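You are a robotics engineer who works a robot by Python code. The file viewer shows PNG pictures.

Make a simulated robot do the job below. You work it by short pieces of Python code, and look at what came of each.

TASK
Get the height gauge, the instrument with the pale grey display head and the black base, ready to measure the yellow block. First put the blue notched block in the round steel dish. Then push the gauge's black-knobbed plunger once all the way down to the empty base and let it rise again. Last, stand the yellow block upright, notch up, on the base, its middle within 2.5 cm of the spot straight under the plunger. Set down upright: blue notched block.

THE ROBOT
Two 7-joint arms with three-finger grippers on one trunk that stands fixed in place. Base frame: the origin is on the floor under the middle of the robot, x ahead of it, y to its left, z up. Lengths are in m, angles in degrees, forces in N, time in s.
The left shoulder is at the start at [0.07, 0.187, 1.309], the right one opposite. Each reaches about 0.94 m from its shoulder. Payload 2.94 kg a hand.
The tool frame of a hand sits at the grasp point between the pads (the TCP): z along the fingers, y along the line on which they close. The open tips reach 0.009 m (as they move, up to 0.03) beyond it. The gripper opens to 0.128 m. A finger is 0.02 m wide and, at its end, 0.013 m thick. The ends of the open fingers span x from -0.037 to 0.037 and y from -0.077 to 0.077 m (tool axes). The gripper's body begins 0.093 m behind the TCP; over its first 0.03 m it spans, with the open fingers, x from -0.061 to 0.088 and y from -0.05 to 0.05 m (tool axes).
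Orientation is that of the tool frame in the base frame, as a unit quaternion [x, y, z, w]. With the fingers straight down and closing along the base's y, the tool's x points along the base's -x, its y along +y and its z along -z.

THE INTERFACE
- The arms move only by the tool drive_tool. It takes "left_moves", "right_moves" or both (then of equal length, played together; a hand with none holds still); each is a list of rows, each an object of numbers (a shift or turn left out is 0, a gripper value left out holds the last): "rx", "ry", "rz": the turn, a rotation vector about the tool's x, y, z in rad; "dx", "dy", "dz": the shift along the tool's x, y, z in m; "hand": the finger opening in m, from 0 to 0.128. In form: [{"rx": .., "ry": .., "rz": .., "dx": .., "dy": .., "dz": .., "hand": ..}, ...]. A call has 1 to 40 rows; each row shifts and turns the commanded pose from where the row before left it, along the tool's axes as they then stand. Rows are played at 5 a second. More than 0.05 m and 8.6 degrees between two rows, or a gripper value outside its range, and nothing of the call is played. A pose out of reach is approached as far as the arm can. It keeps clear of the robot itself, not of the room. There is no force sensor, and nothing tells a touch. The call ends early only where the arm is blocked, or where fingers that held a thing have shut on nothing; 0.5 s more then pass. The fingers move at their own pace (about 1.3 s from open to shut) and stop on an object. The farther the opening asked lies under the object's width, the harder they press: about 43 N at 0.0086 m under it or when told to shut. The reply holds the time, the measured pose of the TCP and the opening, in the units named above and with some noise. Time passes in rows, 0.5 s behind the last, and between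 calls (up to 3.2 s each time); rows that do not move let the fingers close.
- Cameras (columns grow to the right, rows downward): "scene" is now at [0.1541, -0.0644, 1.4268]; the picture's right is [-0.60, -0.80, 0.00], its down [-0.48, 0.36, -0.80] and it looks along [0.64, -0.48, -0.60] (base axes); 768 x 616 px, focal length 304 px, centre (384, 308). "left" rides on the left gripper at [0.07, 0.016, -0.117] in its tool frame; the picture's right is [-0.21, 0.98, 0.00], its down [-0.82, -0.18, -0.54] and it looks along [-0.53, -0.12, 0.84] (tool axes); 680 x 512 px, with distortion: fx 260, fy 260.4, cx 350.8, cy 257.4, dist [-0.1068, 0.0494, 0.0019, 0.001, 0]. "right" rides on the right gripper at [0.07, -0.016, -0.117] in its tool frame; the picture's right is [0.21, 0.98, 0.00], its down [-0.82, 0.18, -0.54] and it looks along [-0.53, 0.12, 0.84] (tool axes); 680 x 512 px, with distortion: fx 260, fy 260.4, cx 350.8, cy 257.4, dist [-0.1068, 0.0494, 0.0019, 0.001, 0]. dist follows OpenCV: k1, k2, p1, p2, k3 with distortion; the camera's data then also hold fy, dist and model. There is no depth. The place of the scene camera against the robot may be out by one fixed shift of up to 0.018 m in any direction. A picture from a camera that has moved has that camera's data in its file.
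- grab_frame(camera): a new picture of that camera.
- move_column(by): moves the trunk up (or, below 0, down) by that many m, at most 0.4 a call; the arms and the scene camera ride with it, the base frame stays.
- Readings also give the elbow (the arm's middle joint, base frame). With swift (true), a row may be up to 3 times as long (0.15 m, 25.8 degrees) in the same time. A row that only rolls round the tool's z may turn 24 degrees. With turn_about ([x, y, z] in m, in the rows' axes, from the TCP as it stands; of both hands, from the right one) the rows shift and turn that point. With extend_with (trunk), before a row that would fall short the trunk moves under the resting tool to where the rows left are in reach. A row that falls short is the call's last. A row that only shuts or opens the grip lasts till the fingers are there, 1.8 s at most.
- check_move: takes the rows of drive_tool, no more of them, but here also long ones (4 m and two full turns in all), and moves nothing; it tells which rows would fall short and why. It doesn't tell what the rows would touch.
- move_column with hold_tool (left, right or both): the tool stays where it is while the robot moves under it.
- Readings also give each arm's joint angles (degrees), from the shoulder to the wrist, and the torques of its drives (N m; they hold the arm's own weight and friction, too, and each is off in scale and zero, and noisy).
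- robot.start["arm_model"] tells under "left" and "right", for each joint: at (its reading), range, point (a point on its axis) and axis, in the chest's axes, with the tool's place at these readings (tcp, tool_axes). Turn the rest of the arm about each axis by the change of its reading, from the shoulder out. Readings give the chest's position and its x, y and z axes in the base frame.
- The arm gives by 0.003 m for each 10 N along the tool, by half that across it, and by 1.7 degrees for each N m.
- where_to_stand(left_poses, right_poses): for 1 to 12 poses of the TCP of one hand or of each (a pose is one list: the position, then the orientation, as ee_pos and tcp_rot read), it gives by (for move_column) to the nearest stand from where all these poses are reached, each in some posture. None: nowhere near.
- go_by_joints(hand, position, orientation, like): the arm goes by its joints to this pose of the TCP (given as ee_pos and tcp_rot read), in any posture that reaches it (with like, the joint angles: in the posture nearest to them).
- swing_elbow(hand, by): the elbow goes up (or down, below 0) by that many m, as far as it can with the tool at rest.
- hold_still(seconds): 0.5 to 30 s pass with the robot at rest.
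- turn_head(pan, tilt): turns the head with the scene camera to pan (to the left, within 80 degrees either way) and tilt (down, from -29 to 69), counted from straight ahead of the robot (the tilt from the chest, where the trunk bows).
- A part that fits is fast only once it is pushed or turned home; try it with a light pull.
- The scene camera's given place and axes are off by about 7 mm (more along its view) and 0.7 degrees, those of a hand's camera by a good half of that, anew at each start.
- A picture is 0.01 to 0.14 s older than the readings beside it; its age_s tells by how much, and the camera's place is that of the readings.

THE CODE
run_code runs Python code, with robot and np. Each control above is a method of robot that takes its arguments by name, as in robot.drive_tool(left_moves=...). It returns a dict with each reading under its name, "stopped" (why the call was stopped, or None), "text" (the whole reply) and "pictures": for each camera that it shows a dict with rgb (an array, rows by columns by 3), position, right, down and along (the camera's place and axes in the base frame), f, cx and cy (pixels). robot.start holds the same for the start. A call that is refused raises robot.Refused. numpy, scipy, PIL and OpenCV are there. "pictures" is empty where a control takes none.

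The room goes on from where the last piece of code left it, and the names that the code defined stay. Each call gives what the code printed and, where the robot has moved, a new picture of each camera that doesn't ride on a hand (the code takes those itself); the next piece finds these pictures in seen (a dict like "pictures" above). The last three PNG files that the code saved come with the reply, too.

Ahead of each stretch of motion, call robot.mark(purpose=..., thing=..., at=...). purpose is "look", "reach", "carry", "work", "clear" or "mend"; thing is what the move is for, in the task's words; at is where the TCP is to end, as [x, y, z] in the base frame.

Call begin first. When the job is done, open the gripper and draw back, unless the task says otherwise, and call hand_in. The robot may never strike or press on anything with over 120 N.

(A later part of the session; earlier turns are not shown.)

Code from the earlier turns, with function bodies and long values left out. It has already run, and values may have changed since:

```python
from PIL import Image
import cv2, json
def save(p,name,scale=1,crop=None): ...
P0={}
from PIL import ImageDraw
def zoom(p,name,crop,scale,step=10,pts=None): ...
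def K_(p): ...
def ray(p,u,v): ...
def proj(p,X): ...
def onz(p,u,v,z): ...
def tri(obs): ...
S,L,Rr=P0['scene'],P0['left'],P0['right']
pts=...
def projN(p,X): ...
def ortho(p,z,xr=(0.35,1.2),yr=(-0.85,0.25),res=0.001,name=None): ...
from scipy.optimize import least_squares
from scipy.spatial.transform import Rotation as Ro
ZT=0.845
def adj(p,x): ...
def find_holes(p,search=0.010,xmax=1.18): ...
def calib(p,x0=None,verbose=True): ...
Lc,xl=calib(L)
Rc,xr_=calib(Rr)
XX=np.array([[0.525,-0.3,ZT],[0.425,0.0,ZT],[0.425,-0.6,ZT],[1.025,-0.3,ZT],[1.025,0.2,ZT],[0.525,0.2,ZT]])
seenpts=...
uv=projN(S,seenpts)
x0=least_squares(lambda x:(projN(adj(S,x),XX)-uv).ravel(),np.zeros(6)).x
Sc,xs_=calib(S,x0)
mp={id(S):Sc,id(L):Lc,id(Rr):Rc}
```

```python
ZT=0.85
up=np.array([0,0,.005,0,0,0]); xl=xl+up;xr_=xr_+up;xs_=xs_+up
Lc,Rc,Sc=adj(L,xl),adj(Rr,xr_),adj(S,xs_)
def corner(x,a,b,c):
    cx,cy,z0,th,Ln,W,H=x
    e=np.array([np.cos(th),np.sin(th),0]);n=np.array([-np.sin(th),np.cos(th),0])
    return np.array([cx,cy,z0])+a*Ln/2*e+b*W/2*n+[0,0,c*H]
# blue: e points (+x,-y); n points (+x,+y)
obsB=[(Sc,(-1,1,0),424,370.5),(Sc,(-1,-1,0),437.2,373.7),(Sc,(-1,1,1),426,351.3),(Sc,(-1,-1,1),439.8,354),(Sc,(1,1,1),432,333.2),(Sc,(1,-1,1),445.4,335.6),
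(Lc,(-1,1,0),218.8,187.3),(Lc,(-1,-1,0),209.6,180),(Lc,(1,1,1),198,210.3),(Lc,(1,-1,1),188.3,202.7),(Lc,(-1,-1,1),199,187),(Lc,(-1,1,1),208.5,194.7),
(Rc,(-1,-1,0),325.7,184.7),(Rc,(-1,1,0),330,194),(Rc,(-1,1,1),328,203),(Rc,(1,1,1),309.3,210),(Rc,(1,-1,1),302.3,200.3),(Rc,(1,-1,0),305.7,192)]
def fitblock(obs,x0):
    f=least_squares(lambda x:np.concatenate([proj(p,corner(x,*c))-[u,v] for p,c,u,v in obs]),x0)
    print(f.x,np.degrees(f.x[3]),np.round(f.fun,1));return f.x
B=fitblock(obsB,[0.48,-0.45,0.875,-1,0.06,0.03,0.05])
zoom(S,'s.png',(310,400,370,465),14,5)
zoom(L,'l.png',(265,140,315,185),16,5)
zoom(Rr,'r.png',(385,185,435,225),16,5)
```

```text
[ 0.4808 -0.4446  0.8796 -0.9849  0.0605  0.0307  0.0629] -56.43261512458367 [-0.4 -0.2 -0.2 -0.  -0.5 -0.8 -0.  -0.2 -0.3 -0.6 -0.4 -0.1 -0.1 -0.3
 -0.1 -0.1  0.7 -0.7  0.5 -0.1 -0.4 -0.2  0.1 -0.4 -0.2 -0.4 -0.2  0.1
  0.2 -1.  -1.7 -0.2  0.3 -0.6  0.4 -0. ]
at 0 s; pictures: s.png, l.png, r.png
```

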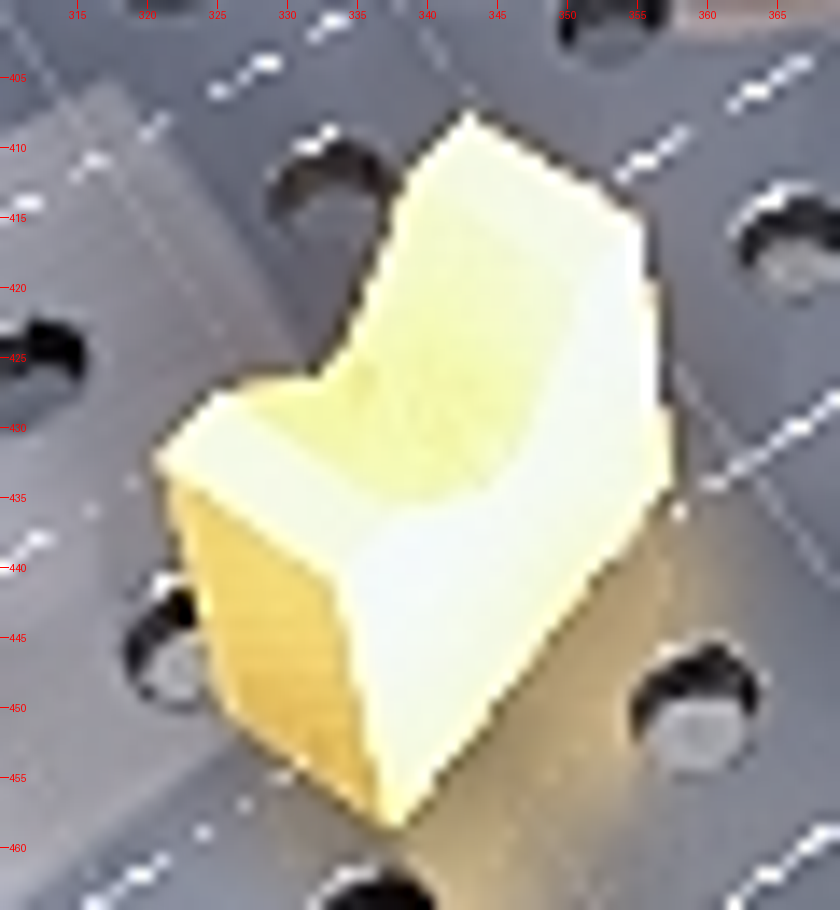

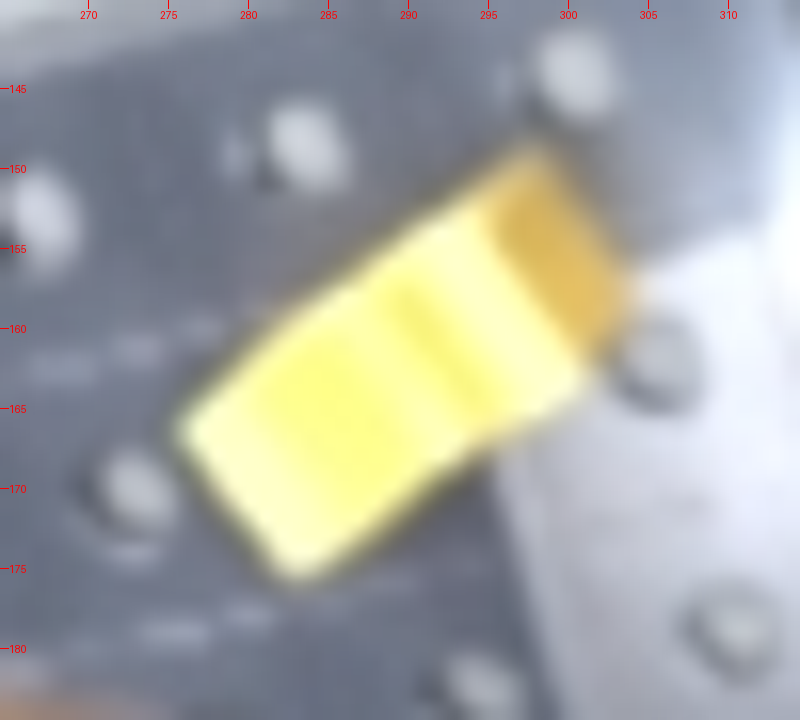

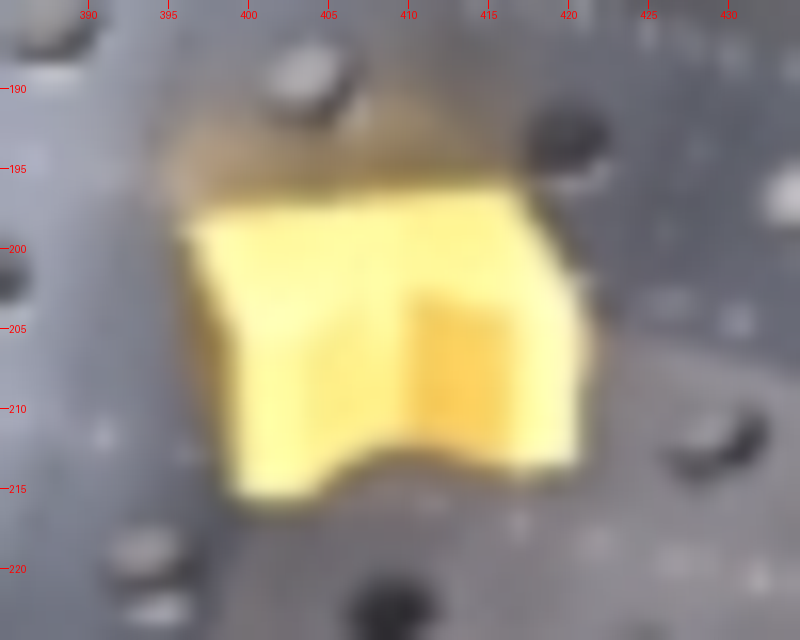

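```python
obsY=[(Sc,(-1,1,0),325.3,450.5),(Sc,(-1,-1,0),337.7,459),(Sc,(-1,1,1),320.5,432.2),(Sc,(-1,-1,1),333.3,440.7),(Sc,(1,1,1),343,407.4),(Sc,(1,-1,1),355.3,415),(Sc,(1,-1,0),357.7,433.6),
(Lc,(-1,1,0),304.5,157.5),(Lc,(-1,-1,0),298.2,148.3),(Lc,(1,1,1),282.7,176),(Lc,(1,-1,1),275.5,166.3),(Lc,(-1,-1,1),294.3,153),(Lc,(-1,1,1),301.3,163),
(Rc,(-1,-1,0),416.7,196),(Rc,(-1,-1,1),421,203.7),(Rc,(-1,1,1),420.5,213.5),(Rc,(1,1,1),399,215.7),(Rc,(1,-1,0),396,198)]
Y=fitblock(obsY,[0.46,-0.18,0.85,-1.2,0.06,0.03,0.05])
print('rod',tri([(Lc,158.5,234),(Rc,292.2,232)]))
for z in np.arange(1.2,1.31,0.01): print(round(z,2),onz(Rc,275.3,274.3,z))
zoom(Rr,'r.png',(255,195,330,290),11,5)
zoom(S,'s.png',(395,245,475,330),11,5)
zoom(L,'l.png',(130,195,210,275),11,5)
```

```text
[ 0.4598 -0.1823  0.8479 -1.2354  0.0613  0.03    0.0631] -70.78383010445374 [-0.3 -0.1 -0.7  0.1 -0.2 -0.1 -0.2  0.2 -0.2 -0.3 -0.1 -0.3 -0.3 -0.2
  0.2  0.3  0.   0.3 -0.1 -0.5 -0.  -0.3 -0.5 -0.  -0.5 -0.  -0.7 -0.5
 -0.2 -0.5  0.1 -0.4  0.2 -0.5 -0.4 -0.4]
rod (array([ 0.5011, -0.4744,  1.0973]), [array([-0. , -0.4]), array([-0.2,  0.4])])
1.2 [ 0.5404 -0.4832  1.2   ]
1.21 [ 0.5323 -0.4813  1.21  ]
1.22 [ 0.5243 -0.4793  1.22  ]
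1.23 [ 0.5163 -0.4774  1.23  ]
1.24 [ 0.5082 -0.4754  1.24  ]
1.25 [ 0.5002 -0.4735  1.25  ]
1.26 [ 0.4921 -0.4715  1.26  ]
1.27 [ 0.4841 -0.4695  1.27  ]
1.28 [ 0.476  -0.4676  1.28  ]
1.29 [ 0.468  -0.4656  1.29  ]
1.3 [ 0.46   -0.4637  1.3   ]
1.31 [ 0.4519 -0.4617  1.31  ]
at 0 s; pictures: r.png, s.png, l.png
```

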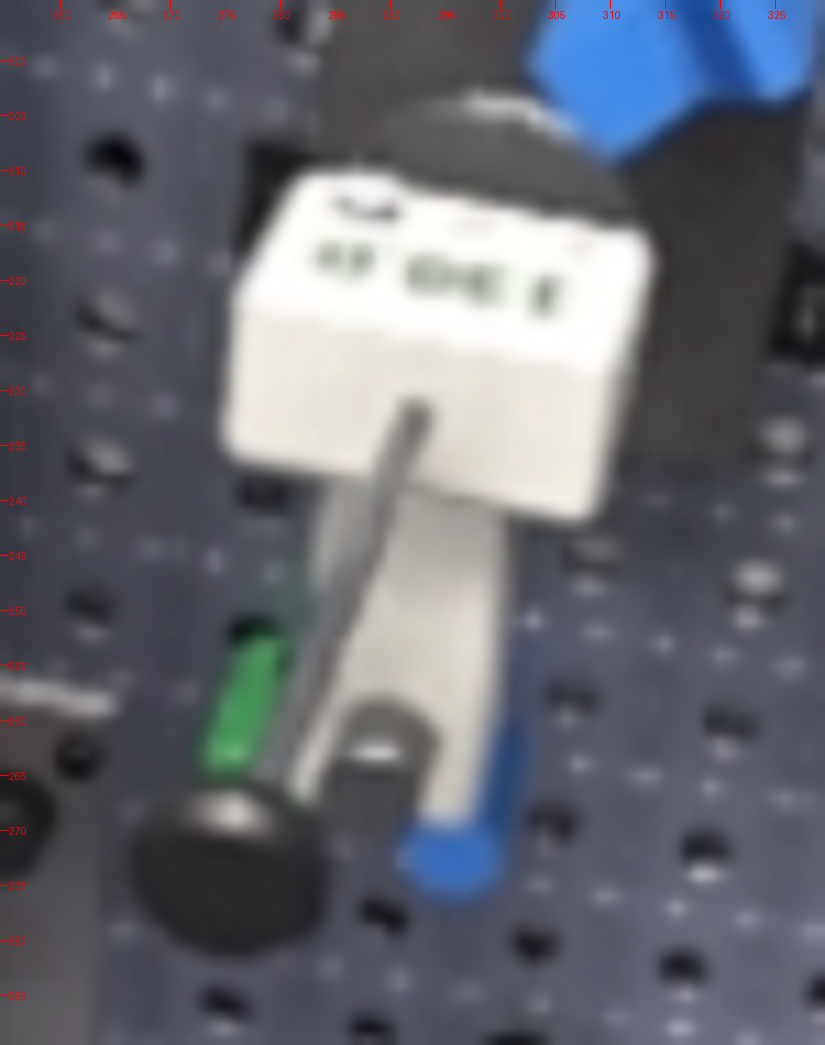

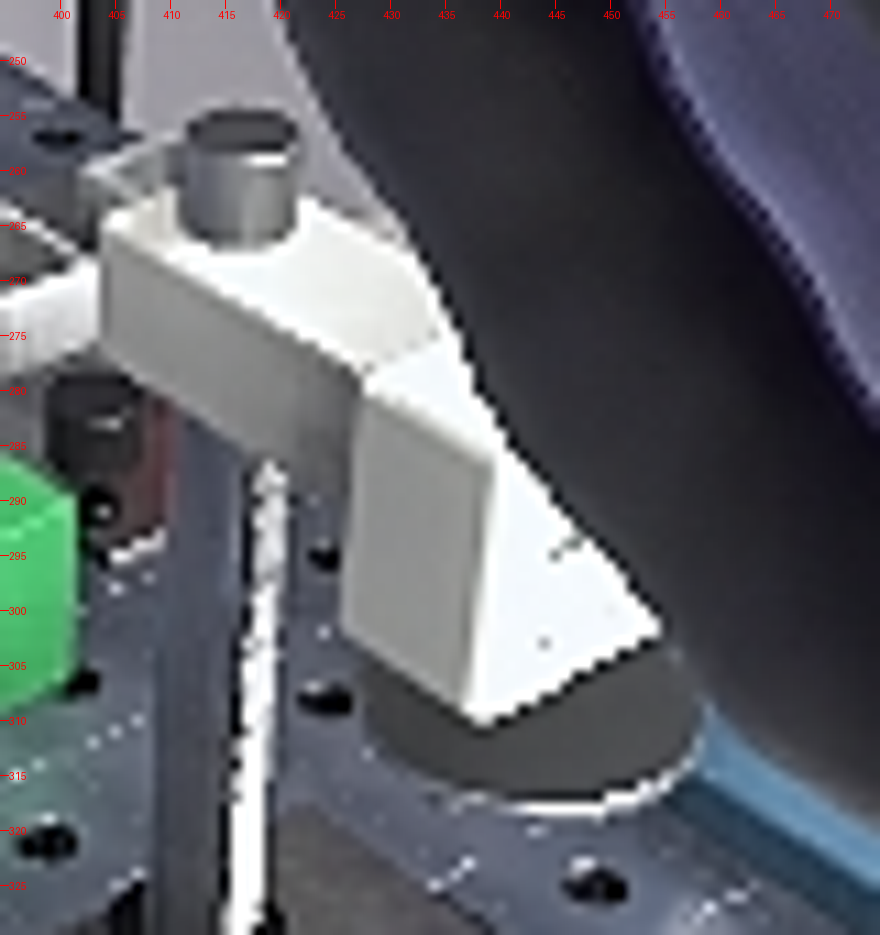

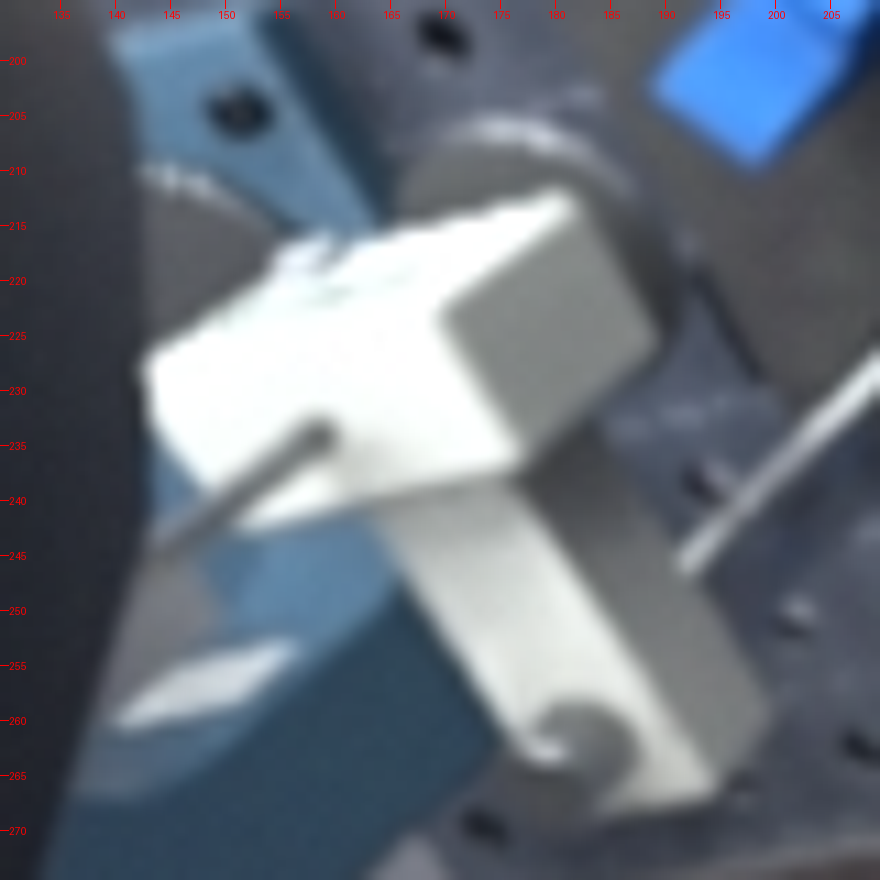

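```python
zoom(Rr,'r.png',(420,195,680,440),4,10)
zoom(Rr,'s.png',(30,180,260,420),4,10)
zoom(L,'l.png',(450,130,680,400),4,10)
```

```text
at 0 s; pictures: r.png, s.png, l.png
```

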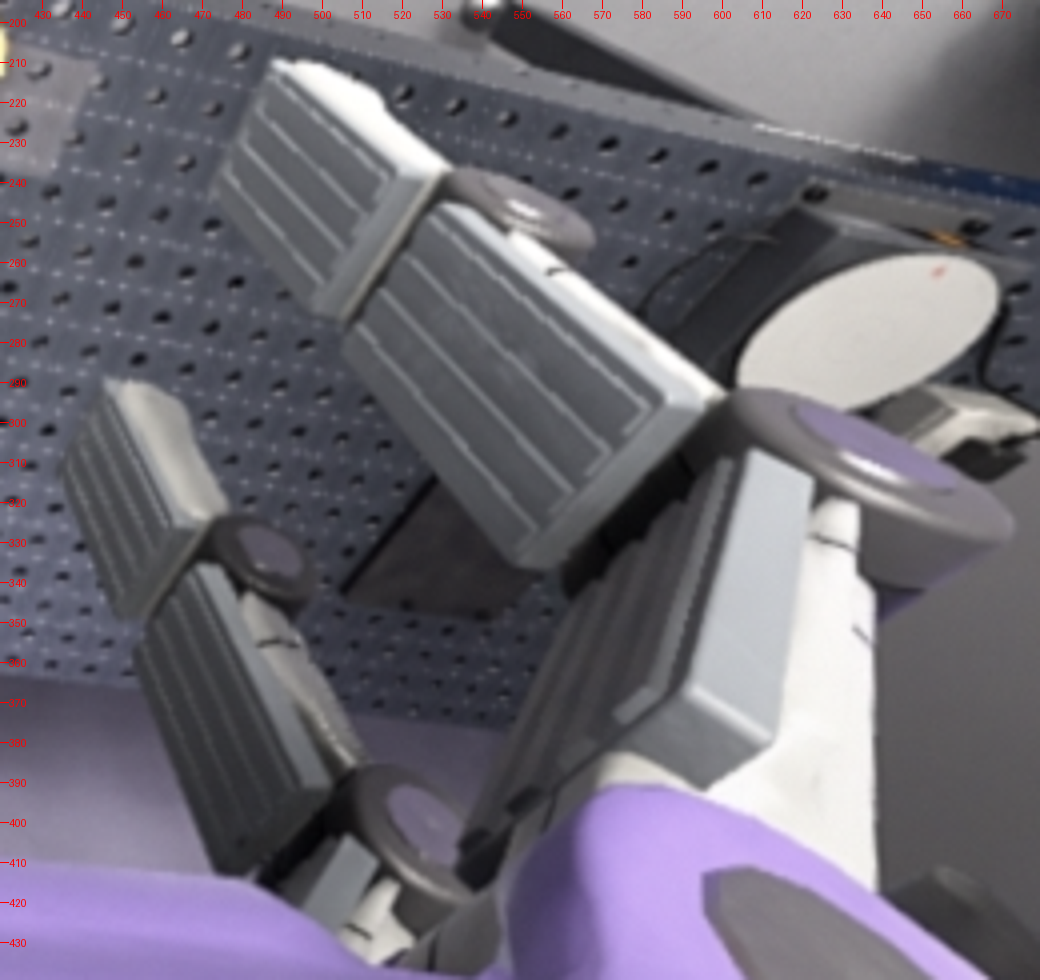

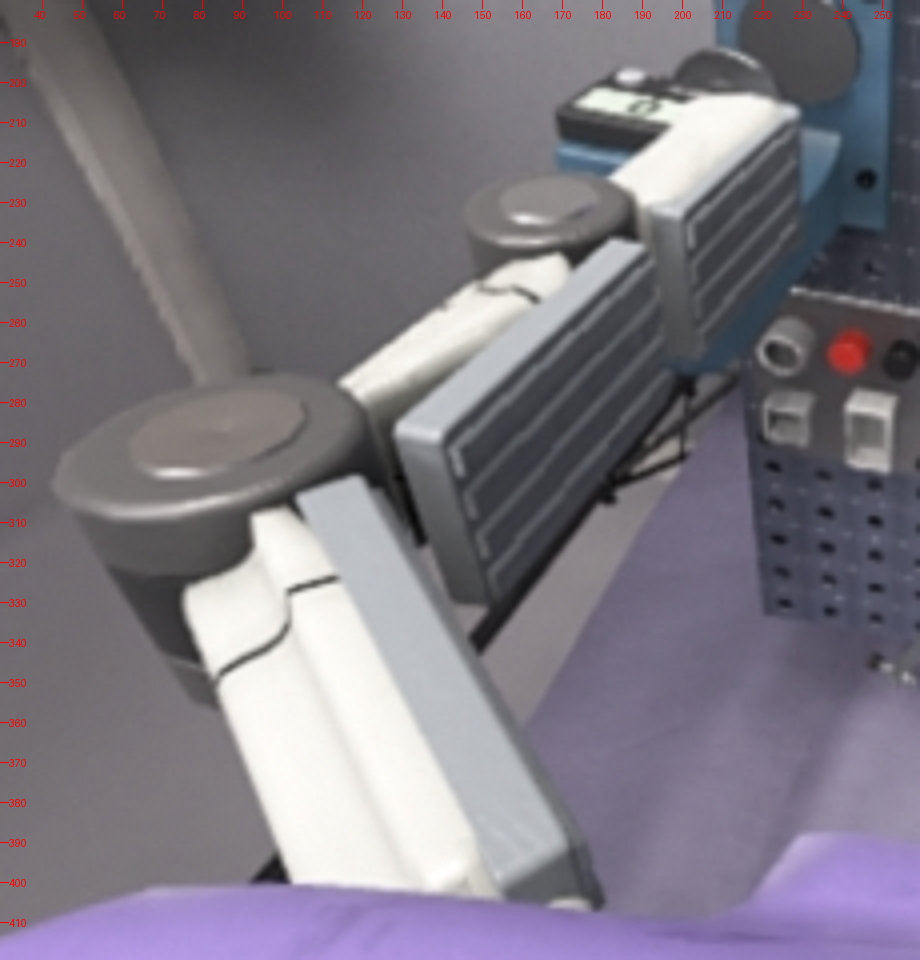

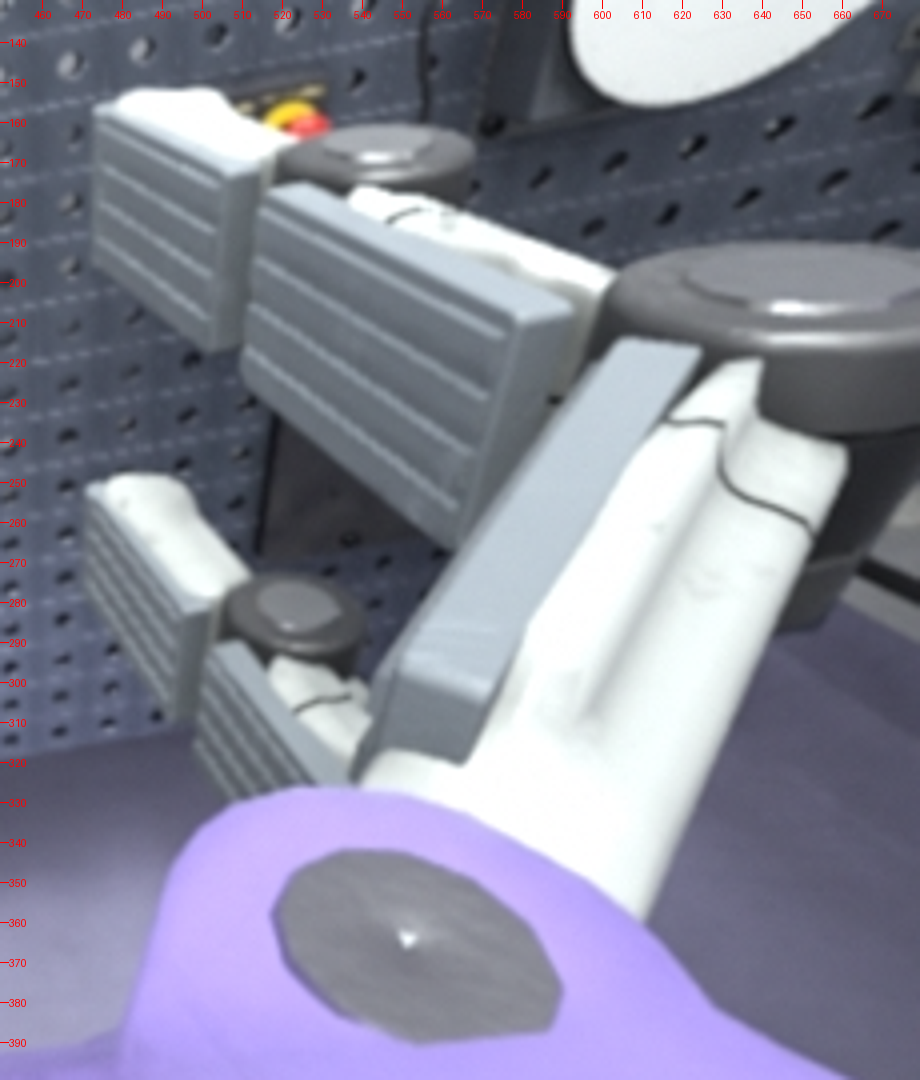

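```python
st=robot.start
def tool(st,h): return np.array(st[h+'_ee_pos']),Ro.from_quat(st[h+'_tcp_rot']).as_matrix()
def intool(p,st,h):
    t,R=tool(st,h);q=dict(p);q['position']=R.T@(p['position']-t)
    for k in('right','down','along'): q[k]=R.T@p[k]
    return q
Lt,Rt=intool(L,st,'left'),intool(Rr,st,'right')
for n,a,b in [('f1 tip+',(473,156),(488,210)),('f1 tip-',(472.5,194),(472,242)),('f1 base+',(507,172.5),(521,238.5)),('f1 base-',(503,217),(499,273)),('f1 mid base+',(579,209),(586,295)),('f1 mid front+',(514,178),(527,245)),
 ('f2 tip+',(471,251),(446,290)),('f2 tip-',(470,276),(435,311)),('f2 base+',(495,281),(464,326)),('f2 base-',(493,309),(450,349)),('j3',(545,166),(551,246)),('j2',(657,198),(638,306)),('j1',(551,364),(625,435)),('f2 j3',(522,280),(487,332))]:
    print(n,*tri([(Lt,*a),(Rt,*b)]))
for u,v in[(229,206),(230,240),(201,232),(203,272)]:
    o,d=ray(Rt,u,v);print('thumb',o+d*(-0.064-o[1])/d[1])
def ori(yaw,pitch,camup=True):
    a,b=np.radians([yaw,pitch])
    z=np.array([np.cos(a)*np.cos(b),np.sin(a)*np.cos(b),-np.sin(b)])
    x=np.array([np.cos(a)*np.sin(b),np.sin(a)*np.sin(b),np.cos(b)])*(1 if camup else -1)
    return np.stack([x,np.cross(z,x),z],1)
def pose(p,R): return [float(v) for v in list(p)+list(Ro.from_matrix(R).as_quat())]
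for h in('left','right'):
  for cu in(True,False):
    for pit in(20,35):
        ps=[pose([0.475,-0.436,0.92],ori(-56,pit,cu)),pose([0.94,-0.13,0.90],ori(-15,pit,cu)),pose([0.456,-0.173,0.89],ori(-71,pit,cu))]
        r=robot.where_to_stand(**{h+'_poses':ps});print(h,cu,pit,r['text'])
```

```text
f1 tip+ [ 0.0394  0.0611 -0.0027] [array([-0.1, -0.5]), array([-0.1,  0.4])]
f1 tip- [ 0.0219  0.0611 -0.003 ] [array([0.1, 0.4]), array([ 0.1, -0.3])]
f1 base+ [ 0.04    0.0605 -0.0321] [array([0. , 0.1]), array([ 0.1, -0.1])]
f1 base- [ 0.0229  0.0611 -0.0311] [array([0.2, 0.7]), array([ 0.1, -0.6])]
f1 mid base+ [ 0.0412  0.0585 -0.0662] [array([0.4, 1.8]), array([ 0.3, -1.4])]
f1 mid front+ [ 0.0397  0.0603 -0.0368] [array([-0. , -0.2]), array([-0. ,  0.2])]
f2 tip+ [-0.0121  0.0624 -0.0001] [array([0.2, 1.2]), array([ 0.2, -1.1])]
f2 tip- [-0.0288  0.0622 -0.0007] [array([0.3, 1.3]), array([ 0.2, -1.1])]
f2 base+ [-0.0103  0.062  -0.0291] [array([0.5, 2.7]), array([ 0.4, -2.4])]
f2 base- [-0.0285  0.0629 -0.0286] [array([0.6, 2.8]), array([ 0.3, -2.5])]
j3 [ 0.0416  0.0696 -0.0369] [array([0. , 0.2]), array([ 0.1, -0.1])]
j2 [ 0.0431  0.0685 -0.0702] [array([0.3, 1.2]), array([ 0.1, -0.8])]
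j1 [ 0.0415  0.0314 -0.1004] [array([ 4.6, 12.1]), array([ -4.4, -11.6])]
f2 j3 [-0.0071  0.0704 -0.0346] [array([0.6, 2.5]), array([ 0.2, -2.1])]
thumb [ 0.0106 -0.064   0.0059]
thumb [-0.0098 -0.064   0.0061]
thumb [ 0.0109 -0.064  -0.0237]
thumb [-0.0087 -0.064  -0.0255]
left True 20 by: -0.3
left True 35 by: None
left False 20 by: -0.3
left False 35 by: -0.3
right True 20 by: -0.2
right True 35 by: -0.3
right False 20 by: -0.2
right False 35 by: -0.2
at 0 s; pictures: scene
```

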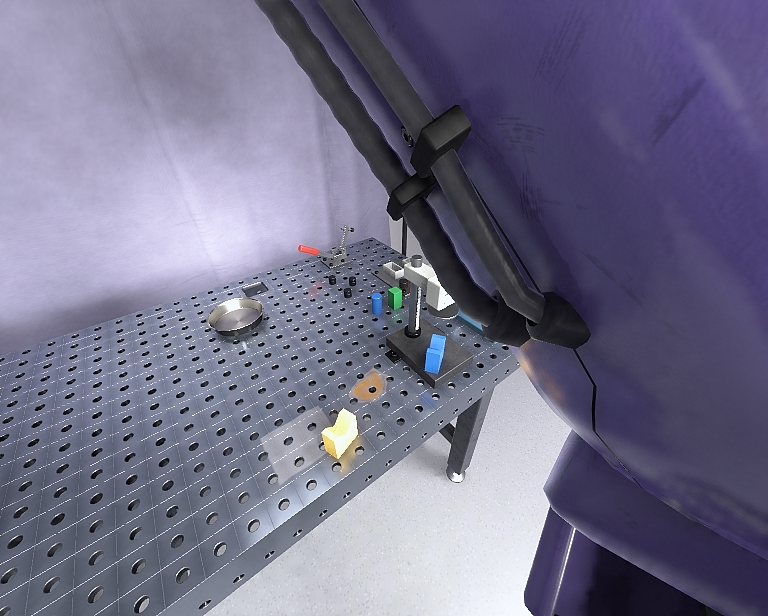

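```python
AM=robot.start['arm_model']
def fk(h,q,st):
    m=AM[h];R=np.eye(3);t=np.zeros(3);P=[]
    for i in range(7):
        p=np.array(m['point'][i]);a=np.array(m['axis'][i]);a=a/np.linalg.norm(a)
        P.append(R@p+t)
        Ri=Ro.from_rotvec(a*np.radians(q[i]-m['at'][i])).as_matrix()
        t=t+R@(p-Ri@p);R=R@Ri
    C=np.array(st['chest axes']).T;c=np.array(st['chest position'])
    return C@(R@np.array(m['tcp'])+t)+c, C@R@np.array(m['tool_axes']).T, np.array([C@p+c for p in P])
for h in('left','right'): print(fk(h,st[h+'_joint angles'],st))
def row(p0,R0,p1,R1,hand=None):
    d=R0.T@(np.array(p1)-p0);r=Ro.from_matrix(R0.T@R1).as_rotvec()
    o=dict(dx=float(d[0]),dy=float(d[1]),dz=float(d[2]),rx=float(r[0]),ry=float(r[1]),rz=float(r[2]))
    if hand is not None:o['hand']=float(hand)
    return o
for h in('left','right'):
    p,R=tool(st,h);R1=ori(-56.4,32,False);p1=np.array([0.42,-0.355,0.96]);p2=np.array([0.477,-0.439,0.932])
    r=robot.check_move(**{h+'_moves':[row(p,R,p1,R1),row(p1,R1,p2,R1)]});print({k:v for k,v in r.items()})
for h in('left','right'):
  for pit in(25,30,35,40):
    print(h,pit,robot.where_to_stand(**{h+'_poses':[pose([0.945,-0.13,0.91],ori(-20 if h=='left' else 4,pit,False))]})['text'])
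```

```text
(array([ 0.4133, -0.001 ,  1.4823]), array([[-1.    , -0.0001,  0.0004],
       [-0.0001,  1.    ,  0.0009],
       [-0.0004,  0.0008, -1.    ]]), array([[ 0.0471,  0.1255,  1.2766],
       [ 0.0702,  0.1866,  1.3091],
       [ 0.144 ,  0.2234,  1.3807],
       [ 0.3203,  0.28  ,  1.5585],
       [ 0.364 ,  0.1997,  1.6232],
       [ 0.4133, -0.0011,  1.7204],
       [ 0.4133, -0.0011,  1.6654]]))
(array([ 0.29  , -0.3925,  1.4828]), array([[-1.    , -0.0013,  0.0018],
       [-0.0012,  1.    , -0.0011],
       [-0.0018, -0.0011, -1.    ]]), array([[ 0.047 , -0.1258,  1.2766],
       [ 0.0694, -0.1867,  1.31  ],
       [ 0.1469, -0.1527,  1.379 ],
       [ 0.3253, -0.1   ,  1.5559],
       [ 0.3286, -0.1893,  1.6234],
       [ 0.2896, -0.3922,  1.7208],
       [ 0.2897, -0.3923,  1.6658]]))
{'stopped': None, 'text': 'left hand would fall short: row 1, 2 (row 1: the arm would meet the other arm; short by 0.596 m and 75.0 degrees; another posture of the arm reaches the last pose; with extend_with the robot looks for a place from which the rows are in reach)', 'left hand would fall short': 'row 1, 2 (row 1: the arm would meet the other arm; short by 0.596 m and 75.0 degrees; another posture of the arm reaches the last pose; with extend_with the robot looks for a place from which the rows are in reach)', 'pictures': {}}
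{'stopped': None, 'text': "right hand would fall short: row 1, 2 (row 1: the arm would meet the robot's body; short by 0.389 m and 57.0 degrees; another posture of the arm reaches the last pose; with extend_with the robot looks for a place from which the rows are in reach)", 'right hand would fall short': "row 1, 2 (row 1: the arm would meet the robot's body; short by 0.389 m and 57.0 degrees; another posture of the arm reaches the last pose; with extend_with the robot looks for a place from which the rows are in reach)", 'pictures': {}}
left 25 by: -0.4
left 30 by: -0.4
left 35 by: -0.4
left 40 by: None
right 25 by: -0.4
right 30 by: -0.4
right 35 by: -0.4
right 40 by: -0.4
at 0 s; pictures: scene
```

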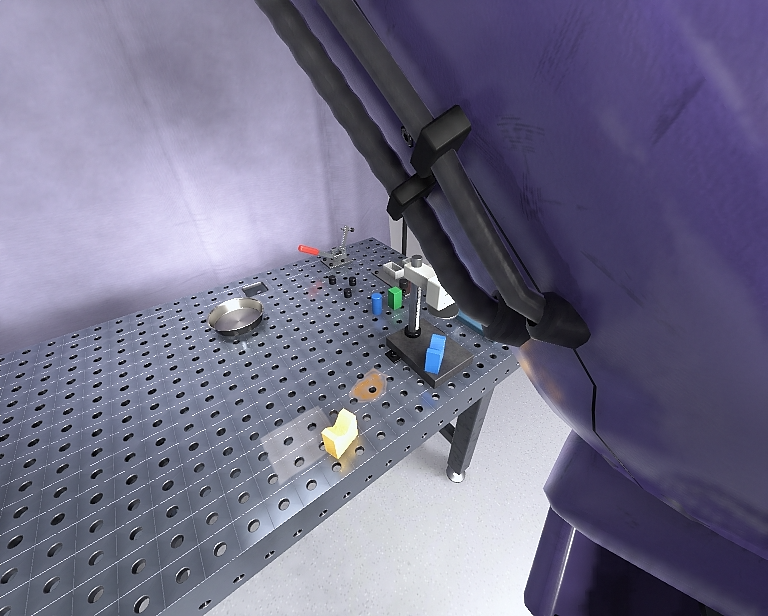

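```python
import time
t0=time.time()
for z in (0.8,0.9,1.0,1.1,1.3):
    out=[]
    for x in (0.9,0.95,1.0,1.03,1.06,1.09,1.12,1.15):
        r=robot.where_to_stand(right_poses=[pose([x,-0.187,z],ori(0,0,False))]);out.append((x,r['by']))
        if r['by'] is None:break
    print(z,out,round(time.time()-t0))
```

```text
0.8 [(0.9, -0.3), (0.95, -0.4), (1.0, -0.4), (1.03, -0.4), (1.06, -0.4), (1.09, None)] 0
0.9 [(0.9, -0.3), (0.95, -0.4), (1.0, -0.4), (1.03, -0.4), (1.06, -0.4), (1.09, None)] 1
1.0 [(0.9, -0.2), (0.95, -0.3), (1.0, -0.4), (1.03, -0.4), (1.06, -0.4), (1.09, None)] 1
1.1 [(0.9, -0.1), (0.95, -0.3), (1.0, -0.3), (1.03, -0.3), (1.06, None)] 1
1.3 [(0.9, -0.1), (0.95, -0.1), (1.0, -0.1), (1.03, None)] 2
at 0 s; pictures: scene
```

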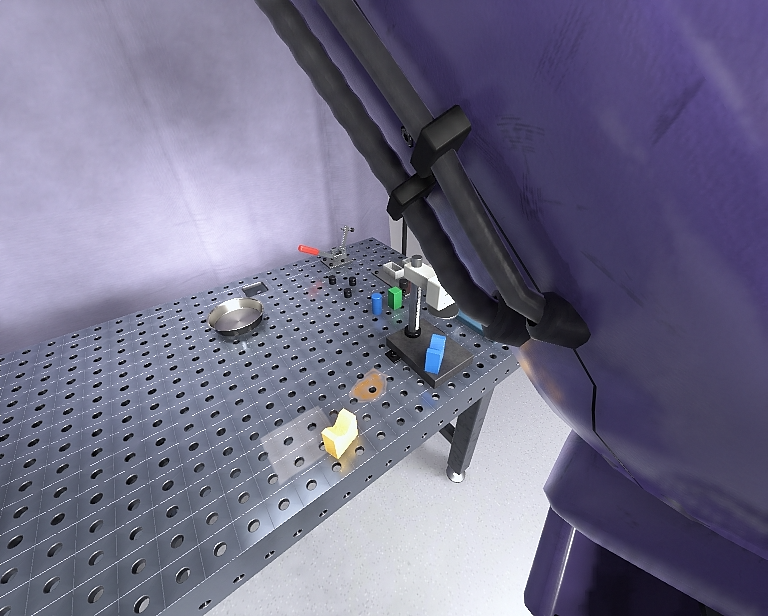

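```python
def chest(by):
    a=np.radians(19.4-by*50)
    return {'chest position':[0.028-by*0.14,0,1.283+by],'chest axes':[[np.cos(a),0,-np.sin(a)],[0,1,0],[np.sin(a),0,np.cos(a)]]}
def ik(h,p,R,st,q0,w=0.002,elb=None):
    rg=np.array(AM[h]['range']);q0=np.clip(q0,rg[:,0]+1.1,rg[:,1]-1.1)
    def f(q):
        pp,RR,P=fk(h,q,st)
        e=[(pp-p)*100,Ro.from_matrix(R.T@RR).as_rotvec()*30,w*(q-q0)]
        if elb is not None:e.append(2*(P[3]-elb))
        return np.concatenate(e)
    s=least_squares(f,q0,bounds=(rg[:,0]+1,rg[:,1]-1),max_nfev=60)
    return s.x,np.linalg.norm(s.fun[:6])
rng=np.random.default_rng(0)
def enum(h,p,R,st,n=25):
    rg=np.array(AM[h]['range']);sol=[]
    for i in range(n):
        q,e=ik(h,np.array(p),R,st,rng.uniform(rg[:,0],rg[:,1]),w=1e-5)
        if e<0.1 and all(np.abs(q-s).max()>20 for s in sol): sol.append(q)
    for q in sorted(sol,key=lambda q:(q[5]>0,fk(h,q,st)[2][3][2])): print('  ',np.round(q),'elbow',np.round(fk(h,q,st)[2][3],2))
c=chest(-0.28)
print('L blue');enum('left',[0.477,-0.439,0.932],ori(-56.4,30,False),c)
print('L dish');enum('left',[0.94,-0.128,0.912],ori(-21,30,False),c)
print('L yel');enum('left',[0.458,-0.177,0.902],ori(-71,30,False),c)
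print('R blue');enum('right',[0.477,-0.439,0.932],ori(-56.4,30,False),c)
print('R dish');enum('right',[0.94,-0.128,0.912],ori(0,30,False),c)
```

```text
L blue
   [ 89. -22. -31.  93.   5. -85.  15.] elbow [ 0.31 -0.04  0.8 ]
   [108.  -0. -51.  94.  26. -77.  44.] elbow [0.42 0.03 0.9 ]
   [132.  12. -75.  95.  41. -60.  71.] elbow [0.46 0.06 1.05]
   [151.  14. -94.  95.  46. -44.  91.] elbow [0.42 0.05 1.16]
   [ 169.   10. -112.   95.   44.  -30.  115.] elbow [0.35 0.01 1.24]
   [ 146.   15.  -89.   95. -134.   49.  -94.] elbow [0.43 0.05 1.14]
L dish
   [111.  -0.  17.  41.  -5. -54.  -3.] elbow [0.44 0.05 0.93]
   [112.  16. -28.  41.  27. -50.  18.] elbow [0.47 0.12 0.95]
   [127. -13.  83.  42. -45. -44. -30.] elbow [ 0.41 -0.02  0.99]
   [118.  23. -56.  42.  46. -44.  30.] elbow [0.48 0.15 0.99]
   [127.  27. -84.  42.  65. -35.  40.] elbow [0.48 0.15 1.03]
   [ 134.   26. -104.   42.   80.  -28.   44.] elbow [0.47 0.14 1.07]
   [113.  -6.  36.  41. 163.  52. 169.] elbow [0.43 0.02 0.93]
   [124. -13.  74.  42. 140.  46. 153.] elbow [ 0.42 -0.02  0.97]
   [ 118.   23.  -53.   41. -135.   44. -151.] elbow [0.48 0.14 0.98]
   [ 128.   27.  -88.   42. -112.   34. -139.] elbow [0.48 0.15 1.04]
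   [144.  -6. 141.  41.  98.  26. 135.] elbow [ 0.42 -0.01  1.07]
L yel
   [ 72.   9. -18. 134.  44. -98.   4.] elbow [0.35 0.16 0.72]
   [ 92.  44. -44. 135.  54. -64.  33.] elbow [0.43 0.32 0.87]
   [ 146.   58. -106.  136.   25.  -27.   90.] elbow [0.42 0.32 1.17]
   [ 156.   55. -117.  135.    8.  -24.  111.] elbow [0.4  0.3  1.21]
   [ 167.   48. -130.  135.  -17.  -25.  142.] elbow [0.38 0.25 1.26]
   [  68.   -7.  -11.  133. -145.  109.  171.] elbow [0.3  0.08 0.7 ]
   [ 129.   59.  -87.  136. -139.   35. -113.] elbow [0.44 0.35 1.09]
R blue
   [  25.  101.   19.  142.   46. -114.  105.] elbow [ 0.18 -0.55  1.05]
   [ -63.  108.  100.  140.   46. -106.  112.] elbow [ 0.17 -0.54  1.1 ]
   [ 36. 146. -13. 143.  61. -75. 133.] elbow [ 0.16 -0.41  1.28]
   [   6.  106.   36.  141. -132.  110.  -71.] elbow [ 0.17 -0.54  1.08]
   [  36.  146.  -13.  143. -119.   75.  -47.] elbow [ 0.16 -0.41  1.28]
R dish
   [ 96.  14.  14.  65.  -5. -67.   6.] elbow [ 0.45 -0.16  0.85]
   [109.  -5.  56.  66. -31. -59. -21.] elbow [ 0.43 -0.04  0.9 ]
   [103.  44. -41.  66.  30. -60.  42.] elbow [ 0.46 -0.3   0.94]
   [ 139.   51. -116.   66.   59.  -33.   77.] elbow [ 0.45 -0.29  1.12]
   [116.  -8.  70.  66. 143.  55. 151.] elbow [ 0.43 -0.02  0.93]
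   [ 106.   47.  -50.   66. -146.   57. -134.] elbow [ 0.46 -0.31  0.96]
   [134.  -9. 107.  66. 127.  41. 133.] elbow [0.42 0.01 1.03]
   [148.   1. 140.  66. 116.  26. 116.] elbow [ 0.42 -0.02  1.11]
at 0 s; pictures: none, as the robot has not moved
```

```python
robot.mark(purpose='reach',thing='blue notched block',at=[0.477,-0.439,0.932])
st=robot.move_column(by=-0.14);print(st['text'])
st14=st
```

```text
clock: 2.1
left_ee_pos: [0.4119, -0.0014, 1.358]
left_tcp_rot: [0.0, 1.0, 0.0, 0.002]
left_grip_width: 0.1281
left_joint angles: [164.8, 54.7, -73.7, 86.9, -44.5, 115.1, -98.6]
left_joint torques: [18.42, 3.47, 6.46, -3.59, -0.04, 0.07, -0.11]
left_elbow: [0.3452, 0.2862, 1.4305]
left hand out of reach, approached as far as the arm can: row 1 (row 1: the arm would meet the other arm; short by 0.015 m and 0.0 degrees)
right_ee_pos: [0.2888, -0.392, 1.3585]
right_tcp_rot: [0.001, 1.0, -0.002, 0.0]
right_grip_width: 0.1281
right_joint angles: [169.4, 14.8, 69.8, 99.3, 34.3, 111.8, 78.1]
right_joint torques: [13.18, -2.3, -4.92, -8.79, 0.17, -0.03, -0.08]
right_elbow: [0.334, -0.0942, 1.4458]
trunk travel left (down, up): [-0.361, 0.186]
chest position: [0.0637, -0.0002, 1.1563]
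chest axes: [[0.8542, 0.0, -0.52], [0.0, 1.0, 0.0], [0.52, 0.0, 0.8542]]
head pan, tilt: [-36.7, 37.1]
at 2 s; pictures: scene
```

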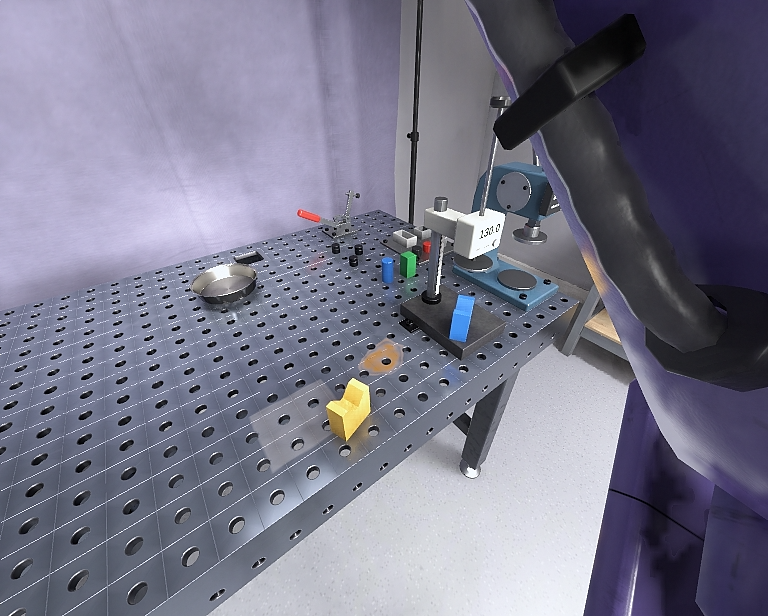

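```python
def grab(c): return robot.grab_frame(camera=c)['pictures'][c]
S1,L1,R1=grab('scene'),grab('left'),grab('right')
print({k:v for k,v in S1.items() if k!='rgb'})
S1c,xs1=calib(S1,xs_);L1c,xl1=calib(L1,xl);R1c,xr1=calib(R1,xr_)
zoom(S1,'s.png',(390,80,570,370),4,10)
save(L1,'l.png',1.5);zoom(R1,'r.png',(200,180,380,380),5,10)
```

```text
{'position': array([ 0.2071, -0.0644,  1.2889]), 'right': array([-0.5981, -0.8014, -0.0002]), 'down': array([-0.4836,  0.3611, -0.7973]), 'along': array([ 0.6391, -0.4768, -0.6035]), 'f': 304.0, 'cx': 384.0, 'cy': 308.0, 'age_s': 0.07}
173 holes; shift [ 0.0021 -0.001  -0.0168] rot deg [ 0.5806 -0.3976 -0.1561] med res 0.08771266774751041
214 holes; shift [-0.0004 -0.0016  0.0017] rot deg [-0.1772 -0.124  -0.1397] med res 0.1536284941197863
188 holes; shift [ 0.0005  0.001  -0.0037] rot deg [ 0.1043 -0.0882  0.0106] med res 0.11176430234738177
at 2 s; pictures: s.png, l.png, r.png
```

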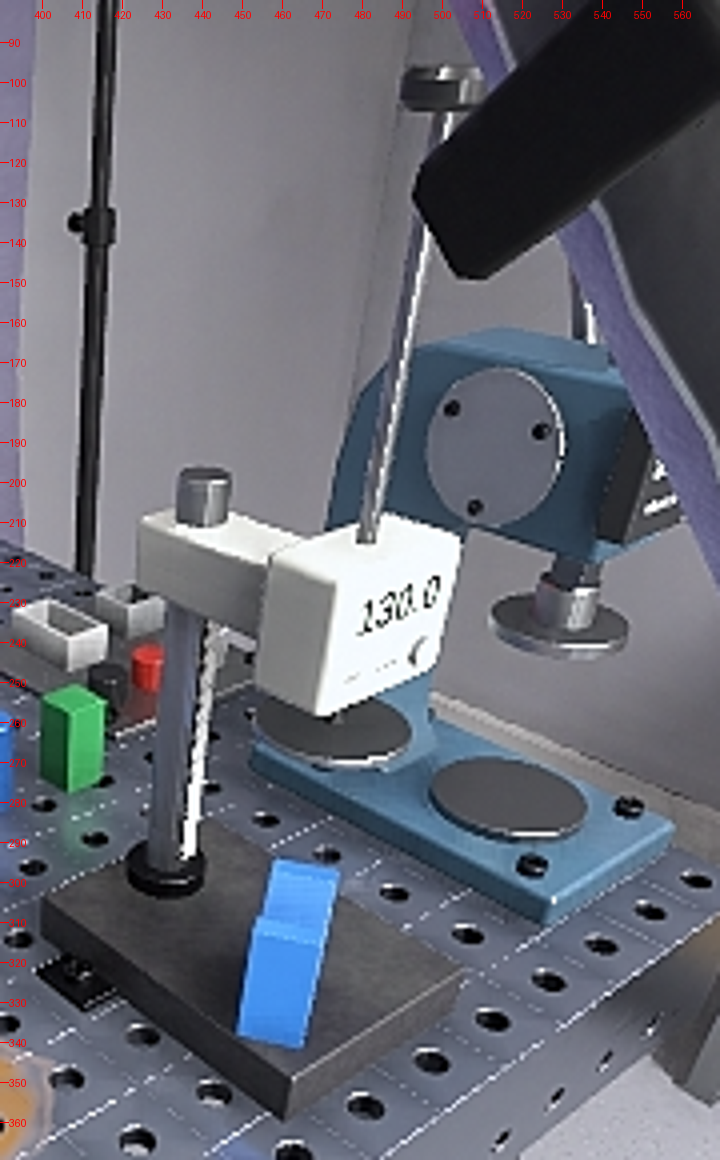

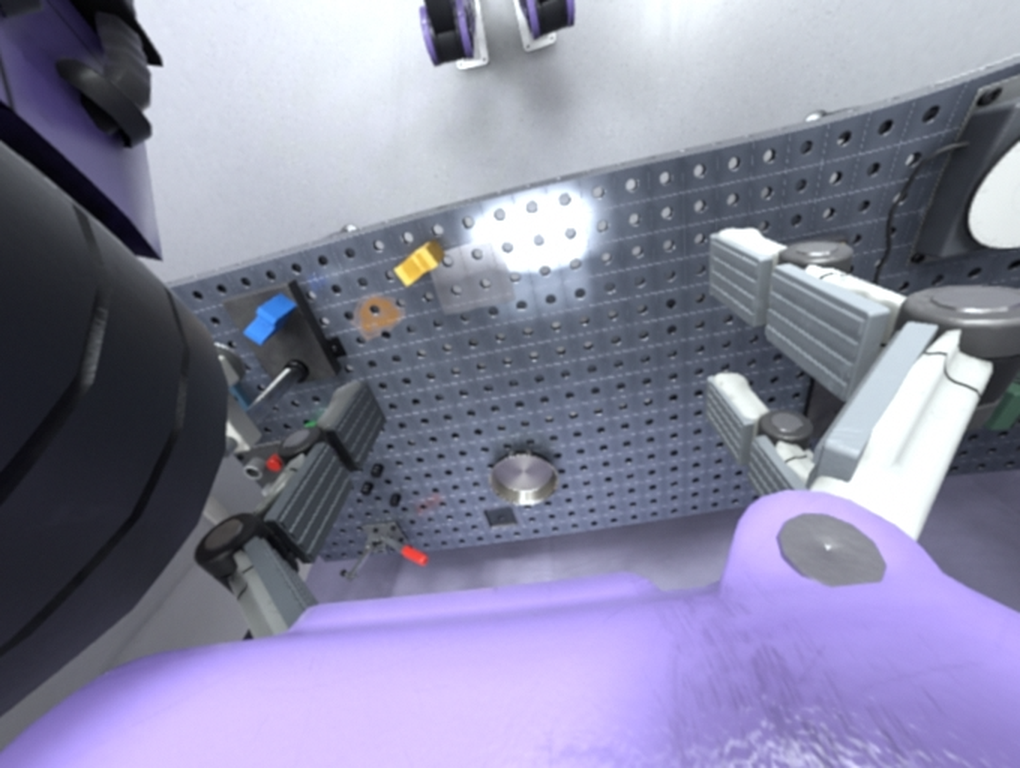

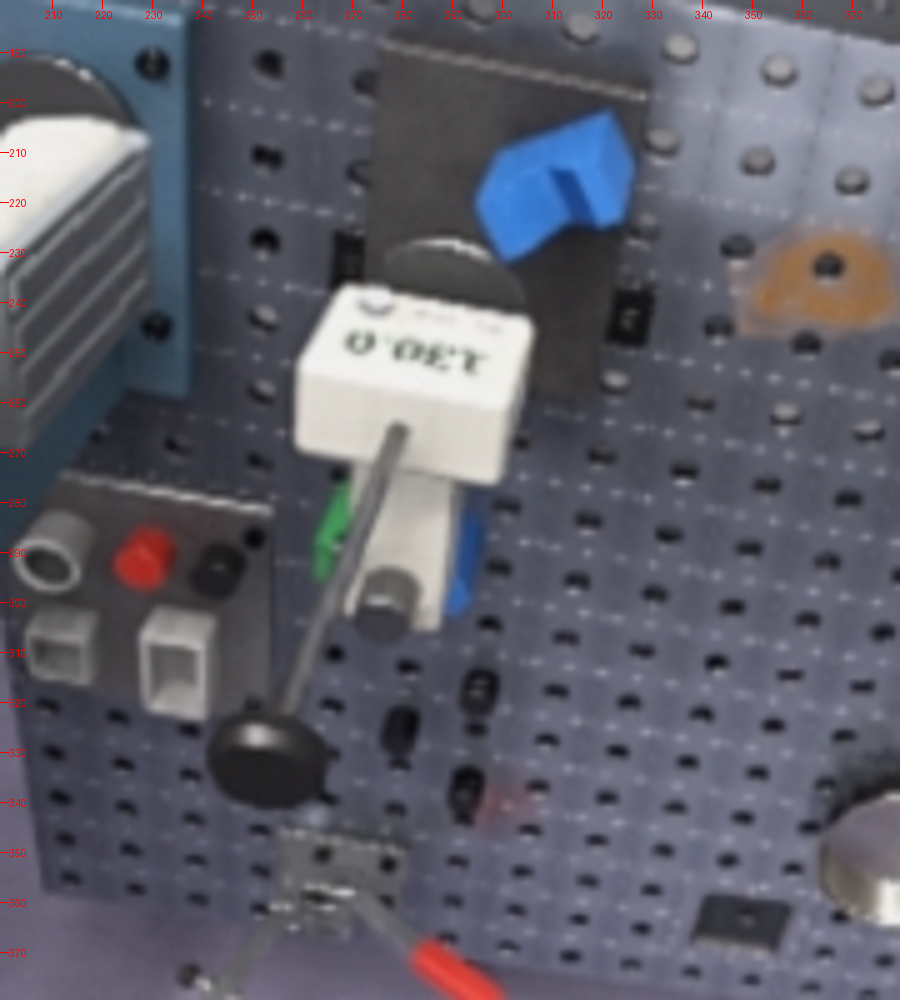

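```python
print('rod',tri([(Lc,158.5,234),(Rc,292.2,232),(S1c,481,214.5),(R1c,279,266)]))
print('knob mid',tri([(Rc,275.3,273.5),(S1c,500.3,101.2),(R1c,253,331.3)]))
print('disc top',tri([(S1c,473.7,260),(S1c,473.7,260.001)]) if 0 else [onz(S1c,473.7,260,z) for z in(1.01,1.015,1.02)])
print('baseFL',tri([(Sc,434.5,380.5),(Lc,213.7,175.5),(Rc,332.3,182),(S1c,461.7,348.5),(R1c,329.5,198.7)]))
print('baseFR',tri([(Sc,473.3,355),(Lc,175.5,186.5),(S1c,506,321.7),(R1c,275,188)]))
def circ(c,r,z,n=28): return [[c[0]+r*np.cos(a),c[1]+r*np.sin(a),z] for a in np.linspace(0,2*np.pi,n,endpoint=False)]
AX=np.array([0.501,-0.475]);DI=np.array([0.947,-0.130])
pp=circ(AX,.04,1.015)+circ(AX,.016,1.254,12)+[corner(B,a,b,c) for a in(-1,1) for b in(-1,1) for c in(0,1)]
zoom(S1c,'s.png',(390,80,570,370),4,10,pp)
zoom(S1c,'l.png',(180,250,270,320),11,5,circ(DI,.062,0.861)+circ(DI,.072,0.89))
zoom(S1c,'r.png',(315,370,385,450),12,5,[corner(Y,a,b,c) for a in(-1,1) for b in(-1,1) for c in(0,1)]+[corner(Y,a,b,c) for a,c in((-.62,1),(.62,1),(0,.72)) for b in(-1,1)])
```

```text
rod (array([ 0.5011, -0.4749,  1.0961]), [array([ 0.1, -0.6]), array([-0.3,  0.1]), array([-0.6, -0.6]), array([-0.2, -0.1])])
knob mid (array([ 0.5017, -0.4744,  1.2456]), [array([ 0. , -0.1]), array([-0. ,  0.1]), array([-0. ,  0.3])])
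disc top [array([ 0.5032, -0.4827,  1.01  ]), array([ 0.4975, -0.4748,  1.015 ]), array([ 0.4919, -0.4668,  1.02  ])]
baseFL (array([ 0.4418, -0.4101,  0.8793]), [array([-0.2, -0.3]), array([-0.3, -0.3]), array([0. , 0.4]), array([0.3, 0.6]), array([-0.1,  0.2])])
baseFR (array([ 0.4431, -0.5416,  0.8756]), [array([-0.1, -0.4]), array([-0.2, -0.4]), array([-0.6,  0.2]), array([-0.2, -0.1])])
at 2 s; pictures: s.png, l.png, r.png
```

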